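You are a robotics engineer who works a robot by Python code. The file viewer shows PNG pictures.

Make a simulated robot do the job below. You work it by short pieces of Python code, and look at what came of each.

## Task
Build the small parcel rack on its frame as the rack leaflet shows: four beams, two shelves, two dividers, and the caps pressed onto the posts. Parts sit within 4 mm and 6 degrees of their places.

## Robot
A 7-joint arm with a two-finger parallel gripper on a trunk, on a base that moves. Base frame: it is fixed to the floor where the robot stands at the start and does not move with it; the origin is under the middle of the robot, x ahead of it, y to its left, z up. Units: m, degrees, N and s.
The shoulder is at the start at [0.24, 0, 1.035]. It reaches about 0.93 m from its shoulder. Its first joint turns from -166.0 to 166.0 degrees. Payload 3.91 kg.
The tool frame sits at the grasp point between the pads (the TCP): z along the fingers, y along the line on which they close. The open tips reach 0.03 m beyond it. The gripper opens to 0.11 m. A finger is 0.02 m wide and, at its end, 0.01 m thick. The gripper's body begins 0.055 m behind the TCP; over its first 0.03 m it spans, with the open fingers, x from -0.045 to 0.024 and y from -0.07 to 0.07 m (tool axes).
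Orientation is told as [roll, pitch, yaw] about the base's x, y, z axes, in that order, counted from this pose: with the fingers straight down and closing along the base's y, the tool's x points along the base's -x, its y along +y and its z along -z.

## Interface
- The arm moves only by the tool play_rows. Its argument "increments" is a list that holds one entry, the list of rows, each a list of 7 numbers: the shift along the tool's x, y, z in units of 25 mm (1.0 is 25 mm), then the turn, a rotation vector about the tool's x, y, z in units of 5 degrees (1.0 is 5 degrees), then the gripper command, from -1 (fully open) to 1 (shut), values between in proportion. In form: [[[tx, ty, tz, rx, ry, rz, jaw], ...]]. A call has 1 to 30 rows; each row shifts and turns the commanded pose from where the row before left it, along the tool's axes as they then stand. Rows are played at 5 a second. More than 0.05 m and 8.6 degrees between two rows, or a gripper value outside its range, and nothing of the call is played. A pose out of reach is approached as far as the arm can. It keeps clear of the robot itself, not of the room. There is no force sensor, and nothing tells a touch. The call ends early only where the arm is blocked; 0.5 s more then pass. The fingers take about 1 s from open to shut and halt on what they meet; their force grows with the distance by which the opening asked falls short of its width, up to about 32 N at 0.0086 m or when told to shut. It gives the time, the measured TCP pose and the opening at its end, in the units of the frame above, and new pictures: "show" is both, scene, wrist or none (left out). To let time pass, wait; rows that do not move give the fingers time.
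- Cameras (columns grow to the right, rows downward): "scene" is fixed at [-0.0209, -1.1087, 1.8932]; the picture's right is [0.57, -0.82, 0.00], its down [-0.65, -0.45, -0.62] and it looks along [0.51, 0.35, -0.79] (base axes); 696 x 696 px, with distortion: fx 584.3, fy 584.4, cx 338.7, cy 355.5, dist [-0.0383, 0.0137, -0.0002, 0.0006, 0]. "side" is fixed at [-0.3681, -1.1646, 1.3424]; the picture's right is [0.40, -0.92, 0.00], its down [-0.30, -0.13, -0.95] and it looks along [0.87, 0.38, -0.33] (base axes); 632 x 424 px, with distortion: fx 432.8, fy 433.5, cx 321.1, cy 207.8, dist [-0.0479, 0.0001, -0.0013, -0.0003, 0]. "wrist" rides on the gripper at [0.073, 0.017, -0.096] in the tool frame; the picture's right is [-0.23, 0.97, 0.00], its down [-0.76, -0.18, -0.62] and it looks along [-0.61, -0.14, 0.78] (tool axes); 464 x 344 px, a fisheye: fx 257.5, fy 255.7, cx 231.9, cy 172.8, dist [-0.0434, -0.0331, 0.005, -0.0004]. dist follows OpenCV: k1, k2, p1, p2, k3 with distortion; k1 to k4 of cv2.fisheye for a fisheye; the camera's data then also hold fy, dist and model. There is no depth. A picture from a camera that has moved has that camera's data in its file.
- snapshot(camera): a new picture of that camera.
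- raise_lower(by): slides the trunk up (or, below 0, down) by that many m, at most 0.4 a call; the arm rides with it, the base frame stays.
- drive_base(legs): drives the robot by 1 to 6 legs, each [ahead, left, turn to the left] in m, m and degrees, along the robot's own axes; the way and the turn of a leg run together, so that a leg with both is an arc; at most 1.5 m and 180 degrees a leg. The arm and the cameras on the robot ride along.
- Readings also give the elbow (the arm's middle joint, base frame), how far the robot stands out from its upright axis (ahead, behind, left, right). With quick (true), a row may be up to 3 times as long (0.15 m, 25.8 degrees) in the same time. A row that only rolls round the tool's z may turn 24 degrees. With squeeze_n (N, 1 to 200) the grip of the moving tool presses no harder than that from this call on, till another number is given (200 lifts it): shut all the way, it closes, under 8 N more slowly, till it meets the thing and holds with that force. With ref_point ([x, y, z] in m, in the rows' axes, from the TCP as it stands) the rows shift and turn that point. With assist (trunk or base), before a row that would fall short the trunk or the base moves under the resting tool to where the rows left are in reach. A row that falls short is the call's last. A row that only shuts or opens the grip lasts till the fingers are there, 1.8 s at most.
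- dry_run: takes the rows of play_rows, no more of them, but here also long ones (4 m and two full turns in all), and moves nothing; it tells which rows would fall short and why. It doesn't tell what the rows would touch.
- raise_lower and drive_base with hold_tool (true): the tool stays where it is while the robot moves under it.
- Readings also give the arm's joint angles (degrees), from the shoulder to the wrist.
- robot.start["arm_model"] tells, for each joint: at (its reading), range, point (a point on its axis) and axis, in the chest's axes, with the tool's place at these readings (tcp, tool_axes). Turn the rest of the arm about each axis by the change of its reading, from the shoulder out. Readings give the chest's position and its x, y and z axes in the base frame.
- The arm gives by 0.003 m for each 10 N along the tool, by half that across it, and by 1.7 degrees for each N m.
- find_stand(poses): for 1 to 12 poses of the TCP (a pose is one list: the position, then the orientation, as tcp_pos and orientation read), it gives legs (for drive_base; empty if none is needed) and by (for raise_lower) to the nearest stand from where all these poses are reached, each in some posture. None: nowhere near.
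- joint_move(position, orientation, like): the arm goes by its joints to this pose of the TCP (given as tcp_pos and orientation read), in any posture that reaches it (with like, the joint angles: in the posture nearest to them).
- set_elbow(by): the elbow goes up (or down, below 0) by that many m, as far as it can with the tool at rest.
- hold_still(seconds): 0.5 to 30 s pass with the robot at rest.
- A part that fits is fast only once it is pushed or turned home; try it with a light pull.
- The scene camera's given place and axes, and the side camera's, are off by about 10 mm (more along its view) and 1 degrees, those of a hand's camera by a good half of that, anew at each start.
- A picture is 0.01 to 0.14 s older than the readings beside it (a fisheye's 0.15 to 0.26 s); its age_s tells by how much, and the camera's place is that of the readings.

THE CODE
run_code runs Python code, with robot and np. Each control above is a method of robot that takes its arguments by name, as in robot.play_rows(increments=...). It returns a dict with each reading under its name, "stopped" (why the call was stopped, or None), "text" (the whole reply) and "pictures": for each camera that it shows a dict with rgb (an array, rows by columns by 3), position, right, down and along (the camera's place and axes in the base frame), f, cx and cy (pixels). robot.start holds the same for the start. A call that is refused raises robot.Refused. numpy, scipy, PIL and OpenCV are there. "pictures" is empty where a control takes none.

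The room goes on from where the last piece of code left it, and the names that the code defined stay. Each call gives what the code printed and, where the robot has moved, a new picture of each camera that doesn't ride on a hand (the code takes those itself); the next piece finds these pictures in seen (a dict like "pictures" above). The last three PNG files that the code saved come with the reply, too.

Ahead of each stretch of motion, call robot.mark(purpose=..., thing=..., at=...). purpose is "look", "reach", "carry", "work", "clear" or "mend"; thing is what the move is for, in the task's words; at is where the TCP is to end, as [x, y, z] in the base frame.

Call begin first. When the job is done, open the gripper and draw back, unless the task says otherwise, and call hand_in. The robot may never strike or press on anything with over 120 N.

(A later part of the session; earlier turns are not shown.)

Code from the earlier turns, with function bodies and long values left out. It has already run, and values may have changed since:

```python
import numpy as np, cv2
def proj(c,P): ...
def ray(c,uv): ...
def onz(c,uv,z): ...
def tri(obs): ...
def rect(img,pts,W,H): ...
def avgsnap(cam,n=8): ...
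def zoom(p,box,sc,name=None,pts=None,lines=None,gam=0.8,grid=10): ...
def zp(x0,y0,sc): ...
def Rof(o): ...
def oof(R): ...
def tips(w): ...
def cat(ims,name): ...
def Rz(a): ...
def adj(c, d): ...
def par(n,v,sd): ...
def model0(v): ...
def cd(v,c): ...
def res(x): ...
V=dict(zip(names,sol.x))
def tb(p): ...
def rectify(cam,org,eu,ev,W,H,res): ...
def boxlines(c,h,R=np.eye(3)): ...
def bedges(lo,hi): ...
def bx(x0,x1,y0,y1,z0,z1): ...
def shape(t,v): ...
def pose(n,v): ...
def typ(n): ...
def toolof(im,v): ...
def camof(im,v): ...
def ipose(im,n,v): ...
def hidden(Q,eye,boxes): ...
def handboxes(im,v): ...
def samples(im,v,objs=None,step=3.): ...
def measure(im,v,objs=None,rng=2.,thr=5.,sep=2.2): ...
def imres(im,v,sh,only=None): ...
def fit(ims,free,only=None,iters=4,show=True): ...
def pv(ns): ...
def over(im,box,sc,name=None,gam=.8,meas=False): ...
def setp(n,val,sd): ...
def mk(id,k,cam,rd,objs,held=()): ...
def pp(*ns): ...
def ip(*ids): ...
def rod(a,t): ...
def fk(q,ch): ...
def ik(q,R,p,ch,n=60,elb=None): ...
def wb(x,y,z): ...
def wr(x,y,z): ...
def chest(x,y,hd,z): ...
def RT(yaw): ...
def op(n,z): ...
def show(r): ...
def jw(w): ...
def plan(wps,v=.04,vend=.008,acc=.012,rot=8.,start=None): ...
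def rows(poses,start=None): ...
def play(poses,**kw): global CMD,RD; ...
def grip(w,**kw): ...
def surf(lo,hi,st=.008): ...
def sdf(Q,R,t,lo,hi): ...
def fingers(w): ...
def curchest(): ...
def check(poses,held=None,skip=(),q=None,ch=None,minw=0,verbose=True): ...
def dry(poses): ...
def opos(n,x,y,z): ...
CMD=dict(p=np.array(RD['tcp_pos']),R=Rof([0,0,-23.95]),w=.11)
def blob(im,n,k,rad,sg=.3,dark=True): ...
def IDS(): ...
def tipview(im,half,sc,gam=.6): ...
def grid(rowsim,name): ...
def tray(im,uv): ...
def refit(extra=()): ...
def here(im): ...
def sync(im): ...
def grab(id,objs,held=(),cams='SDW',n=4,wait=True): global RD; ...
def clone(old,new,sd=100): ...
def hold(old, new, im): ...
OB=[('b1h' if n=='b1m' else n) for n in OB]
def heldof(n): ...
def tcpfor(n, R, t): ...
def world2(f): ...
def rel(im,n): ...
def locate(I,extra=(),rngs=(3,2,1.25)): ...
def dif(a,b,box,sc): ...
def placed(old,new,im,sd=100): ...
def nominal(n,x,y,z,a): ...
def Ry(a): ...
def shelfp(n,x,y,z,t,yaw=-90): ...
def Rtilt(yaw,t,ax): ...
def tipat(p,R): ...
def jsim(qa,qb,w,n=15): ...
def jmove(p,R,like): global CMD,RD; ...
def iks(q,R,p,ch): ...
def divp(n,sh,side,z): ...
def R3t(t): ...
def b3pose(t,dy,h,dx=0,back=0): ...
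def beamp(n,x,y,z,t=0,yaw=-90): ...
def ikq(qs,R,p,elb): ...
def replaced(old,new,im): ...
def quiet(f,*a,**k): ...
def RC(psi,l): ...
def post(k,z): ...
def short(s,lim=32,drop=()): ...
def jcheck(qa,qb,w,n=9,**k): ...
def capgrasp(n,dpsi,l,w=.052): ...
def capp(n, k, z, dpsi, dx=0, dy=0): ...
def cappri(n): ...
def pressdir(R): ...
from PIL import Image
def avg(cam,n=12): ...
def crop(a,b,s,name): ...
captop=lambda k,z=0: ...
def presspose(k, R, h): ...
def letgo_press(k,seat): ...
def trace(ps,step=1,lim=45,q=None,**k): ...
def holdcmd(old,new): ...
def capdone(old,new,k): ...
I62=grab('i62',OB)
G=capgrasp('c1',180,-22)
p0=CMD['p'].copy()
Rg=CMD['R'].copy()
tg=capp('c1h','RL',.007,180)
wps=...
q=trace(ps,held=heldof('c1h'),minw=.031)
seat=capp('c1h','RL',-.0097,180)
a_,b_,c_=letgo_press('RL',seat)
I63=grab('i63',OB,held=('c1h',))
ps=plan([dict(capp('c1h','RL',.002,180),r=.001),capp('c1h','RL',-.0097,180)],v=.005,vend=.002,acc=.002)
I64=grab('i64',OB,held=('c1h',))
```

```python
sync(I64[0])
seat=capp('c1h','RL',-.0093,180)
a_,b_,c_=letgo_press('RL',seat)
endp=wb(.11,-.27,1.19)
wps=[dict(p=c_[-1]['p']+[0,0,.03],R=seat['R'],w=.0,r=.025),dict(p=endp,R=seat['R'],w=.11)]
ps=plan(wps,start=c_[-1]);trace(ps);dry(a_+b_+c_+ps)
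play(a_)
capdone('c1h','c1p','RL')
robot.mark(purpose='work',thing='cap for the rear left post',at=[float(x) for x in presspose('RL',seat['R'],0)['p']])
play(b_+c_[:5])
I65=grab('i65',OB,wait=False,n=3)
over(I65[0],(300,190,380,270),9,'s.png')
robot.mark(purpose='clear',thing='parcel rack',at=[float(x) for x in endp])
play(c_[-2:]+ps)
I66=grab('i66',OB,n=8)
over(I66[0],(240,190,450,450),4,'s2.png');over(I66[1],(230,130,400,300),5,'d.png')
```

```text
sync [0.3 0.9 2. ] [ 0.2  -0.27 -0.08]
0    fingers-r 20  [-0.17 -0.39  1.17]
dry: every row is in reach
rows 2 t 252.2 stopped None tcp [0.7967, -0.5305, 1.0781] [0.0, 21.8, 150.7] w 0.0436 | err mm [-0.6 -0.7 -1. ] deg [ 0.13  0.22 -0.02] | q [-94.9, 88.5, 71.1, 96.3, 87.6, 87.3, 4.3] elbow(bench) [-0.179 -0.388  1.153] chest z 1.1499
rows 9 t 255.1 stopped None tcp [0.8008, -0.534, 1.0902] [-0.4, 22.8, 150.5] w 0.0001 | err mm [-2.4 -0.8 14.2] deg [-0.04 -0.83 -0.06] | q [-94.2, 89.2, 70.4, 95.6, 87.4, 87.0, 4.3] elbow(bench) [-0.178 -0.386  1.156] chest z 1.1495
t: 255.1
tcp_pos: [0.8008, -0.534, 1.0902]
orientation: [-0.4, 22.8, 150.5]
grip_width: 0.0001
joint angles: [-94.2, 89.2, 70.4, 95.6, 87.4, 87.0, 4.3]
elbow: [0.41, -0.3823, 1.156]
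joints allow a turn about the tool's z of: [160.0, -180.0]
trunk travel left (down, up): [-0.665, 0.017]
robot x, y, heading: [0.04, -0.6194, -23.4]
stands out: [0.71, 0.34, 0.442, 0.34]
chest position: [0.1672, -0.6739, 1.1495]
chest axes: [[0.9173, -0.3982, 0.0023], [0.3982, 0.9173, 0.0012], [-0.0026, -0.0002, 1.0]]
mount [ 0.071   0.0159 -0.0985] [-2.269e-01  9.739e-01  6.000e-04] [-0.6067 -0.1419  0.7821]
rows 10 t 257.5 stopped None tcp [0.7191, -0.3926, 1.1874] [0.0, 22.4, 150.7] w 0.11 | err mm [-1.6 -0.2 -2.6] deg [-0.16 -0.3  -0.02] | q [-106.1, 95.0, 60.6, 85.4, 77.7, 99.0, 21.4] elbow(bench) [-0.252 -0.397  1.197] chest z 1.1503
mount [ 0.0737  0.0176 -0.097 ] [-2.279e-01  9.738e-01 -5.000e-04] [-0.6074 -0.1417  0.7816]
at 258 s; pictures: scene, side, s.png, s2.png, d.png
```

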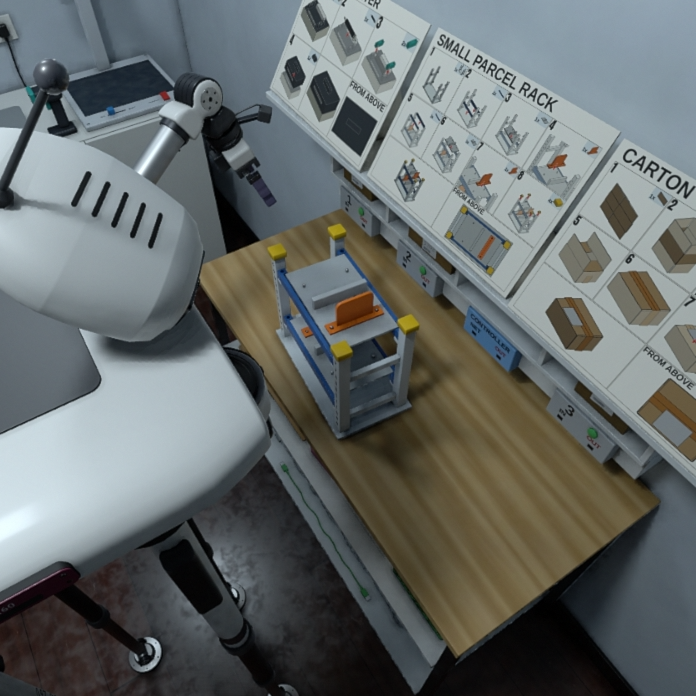

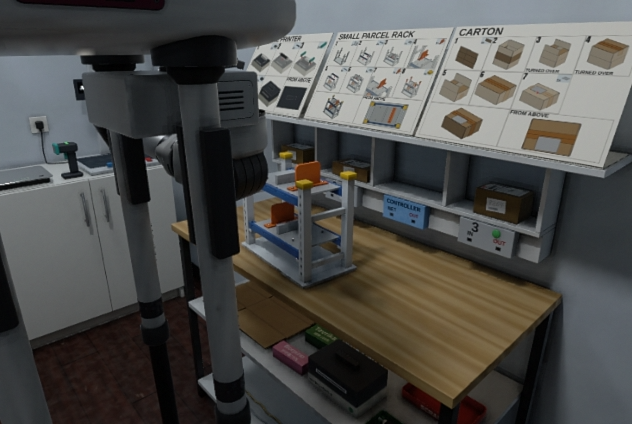

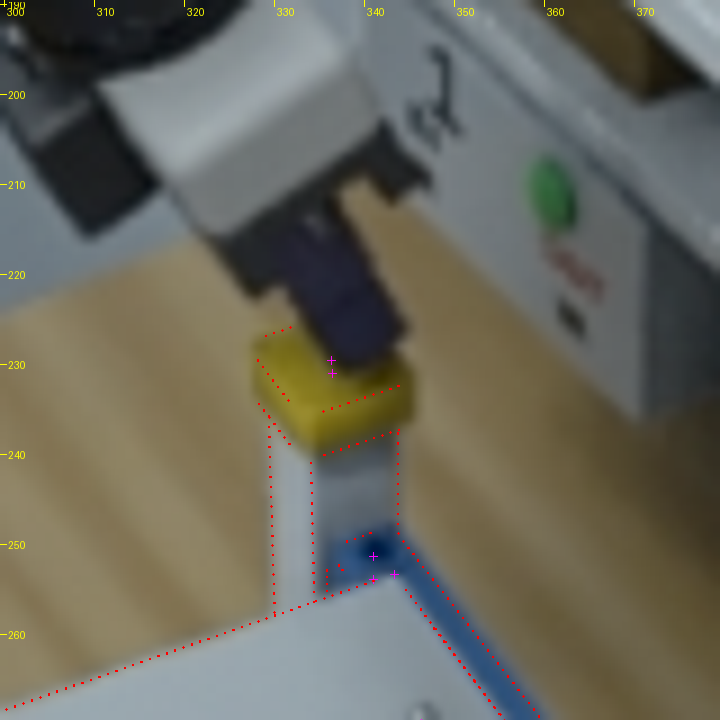

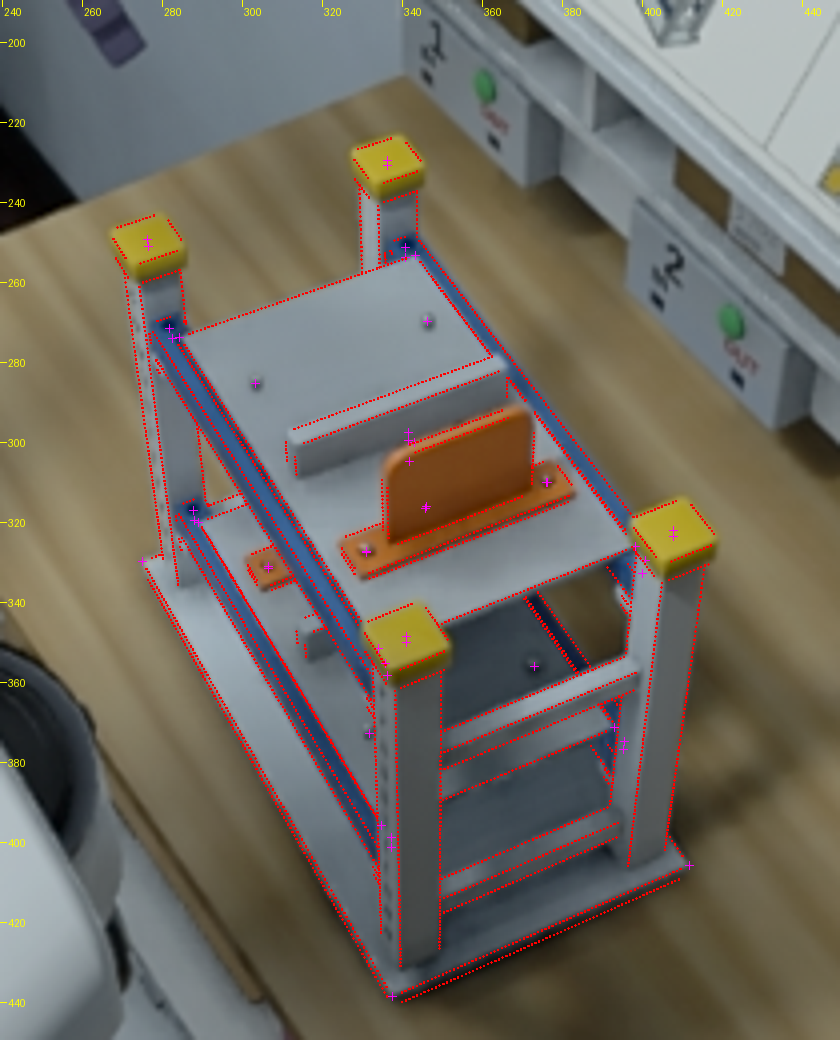

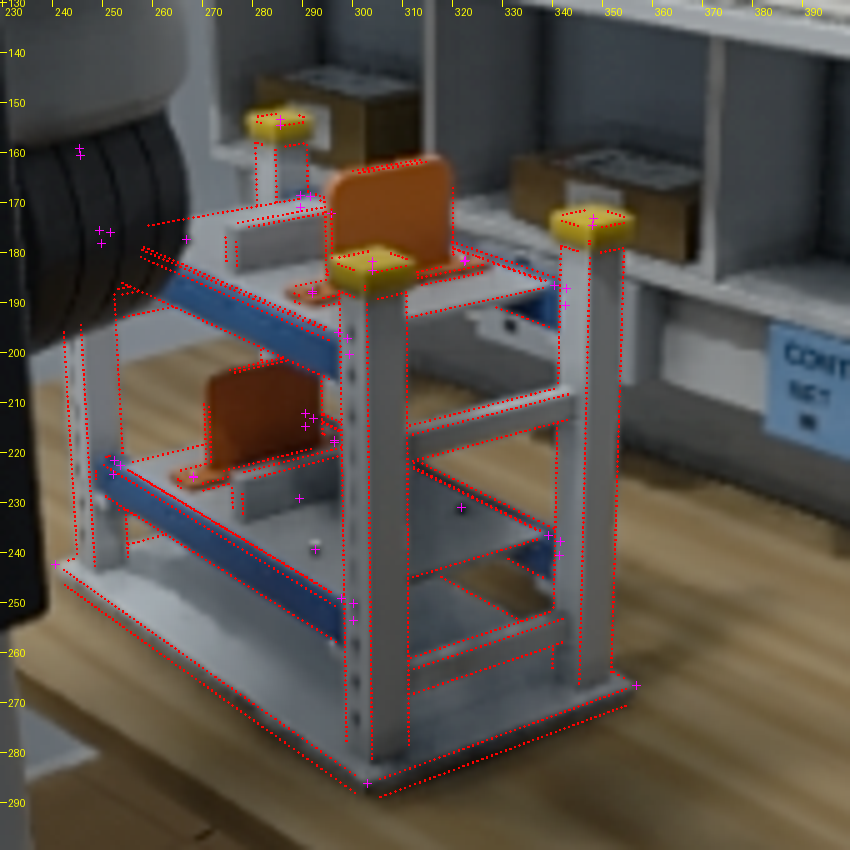

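```python
parts=[n for n in OB if n!='r'];print(parts)
for n in parts:
    for a,s_ in zip('xyzrpa',(.003,.003,.003,2,2,3)): setp(n+a,V[n+a],s_)
quiet(locate,I66,pp(*parts))
for n in parts: rel(I66[0],n)
Rr_,tr_=pose('r',V)
old={k:V[k] for k in ('rx','ry','ra')}
quiet(locate,I66,['rx','ry','ra']);print({k:round(V[k]-old[k],4) for k in old})
a=robot.start['pictures'];print(list(a))
b=avg('scene',4)
Image.fromarray(np.hstack([a['scene']['rgb'],b.astype(np.uint8)])).save('cmp.png')
crop(avg('scene',8),(380,50,620,290),4,'leaf.png')
```

```text
['b1p', 'b2p', 'b3p', 'b4p', 'sLp', 'sRp', 'd1p', 'd2p', 'c1p', 'c2p', 'c3p', 'c4p']
b1p in rack frame mm [-69.5  -1.8  68.5] rpy [-1.570e+00  7.000e-02  9.003e+01]
b2p in rack frame mm [68.6 -1.4 68.9] rpy [  0.6   -0.37 -90.48]
b3p in rack frame mm [ 70.8  -0.5 213. ] rpy [-8.400e-01 -5.000e-02 -8.988e+01]
b4p in rack frame mm [-7.040e+01  1.000e-01  2.132e+02] rpy [-1.57 -0.1  90.  ]
sLp in rack frame mm [-0.5  0.1 83.6] rpy [ -0.47   0.09 -89.42]
sRp in rack frame mm [  1.2   0.4 228.8] rpy [ 0.46 -0.13 90.35]
d1p in rack frame mm [  1.4 -64.3 234.1] rpy [-0.06  0.26  1.32]
d2p in rack frame mm [-1.1 64.7 90.5] rpy [0.04 0.   0.49]
c1p in rack frame mm [ 69.8 149.5 265.8] rpy [ 0.58 -1.41  0.01]
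c2p in rack frame mm [  69.7 -149.8  265.6] rpy [ 0.55 -2.01  0.44]
c3p in rack frame mm [ -69.9 -150.1  265.8] rpy [-0.33 -1.53  1.27]
c4p in rack frame mm [-70.4 149.  265.7] rpy [ 0.61  0.47 -0.23]
{'rx': np.float64(0.0002), 'ry': np.float64(-0.0), 'ra': np.float64(-0.0239)}
['scene', 'wrist', 'side']
at 258 s; pictures: cmp.png, leaf.png
```

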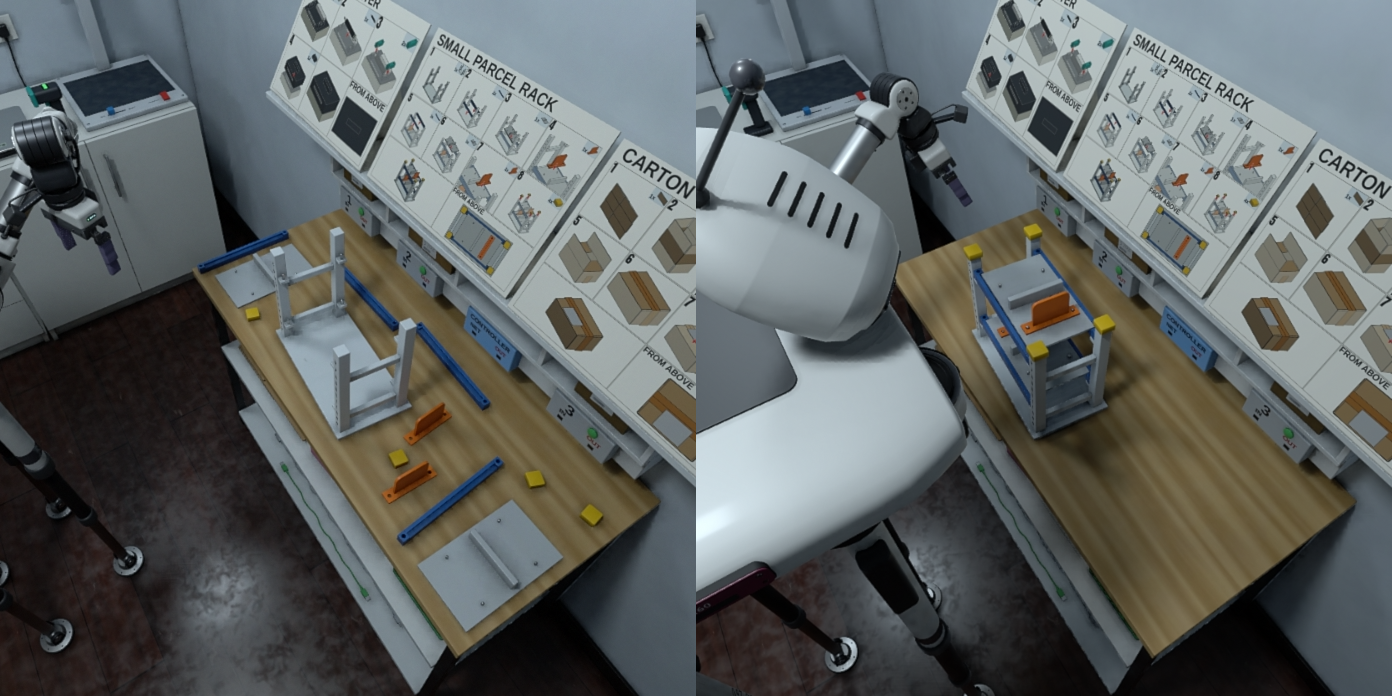

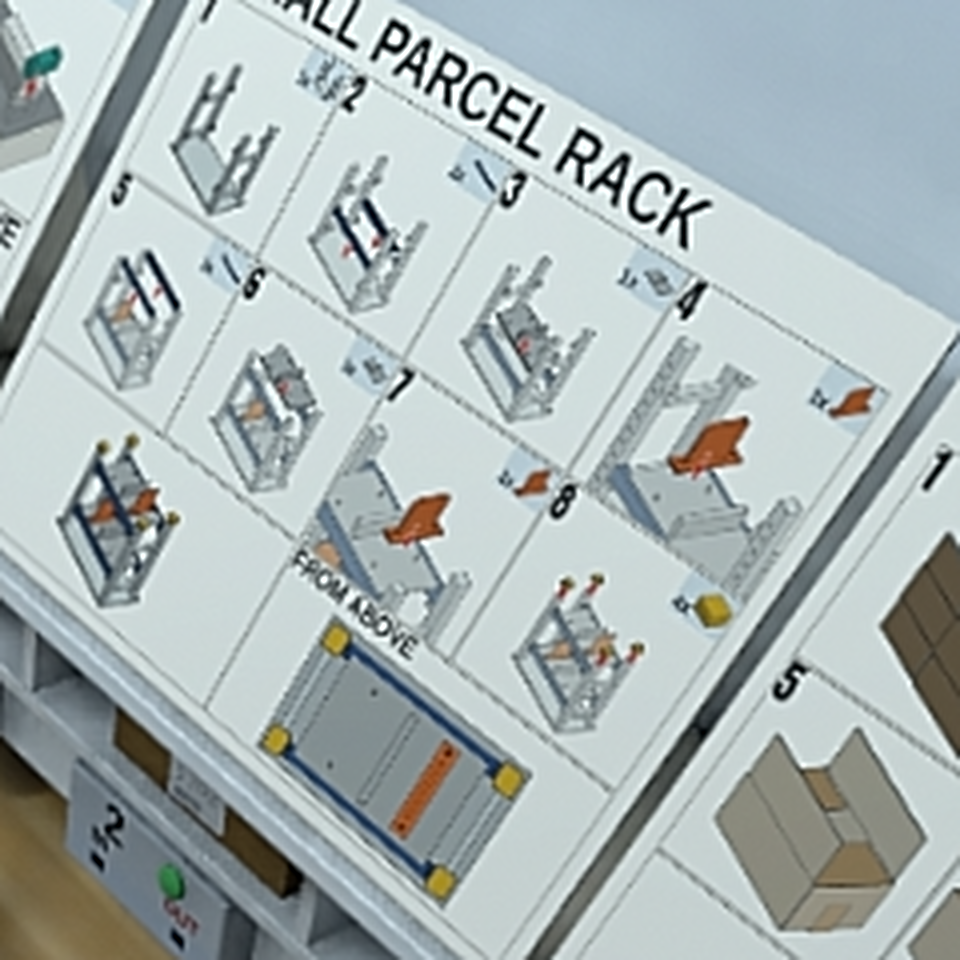

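Request:
hand_in()

```text
Handed in.
```

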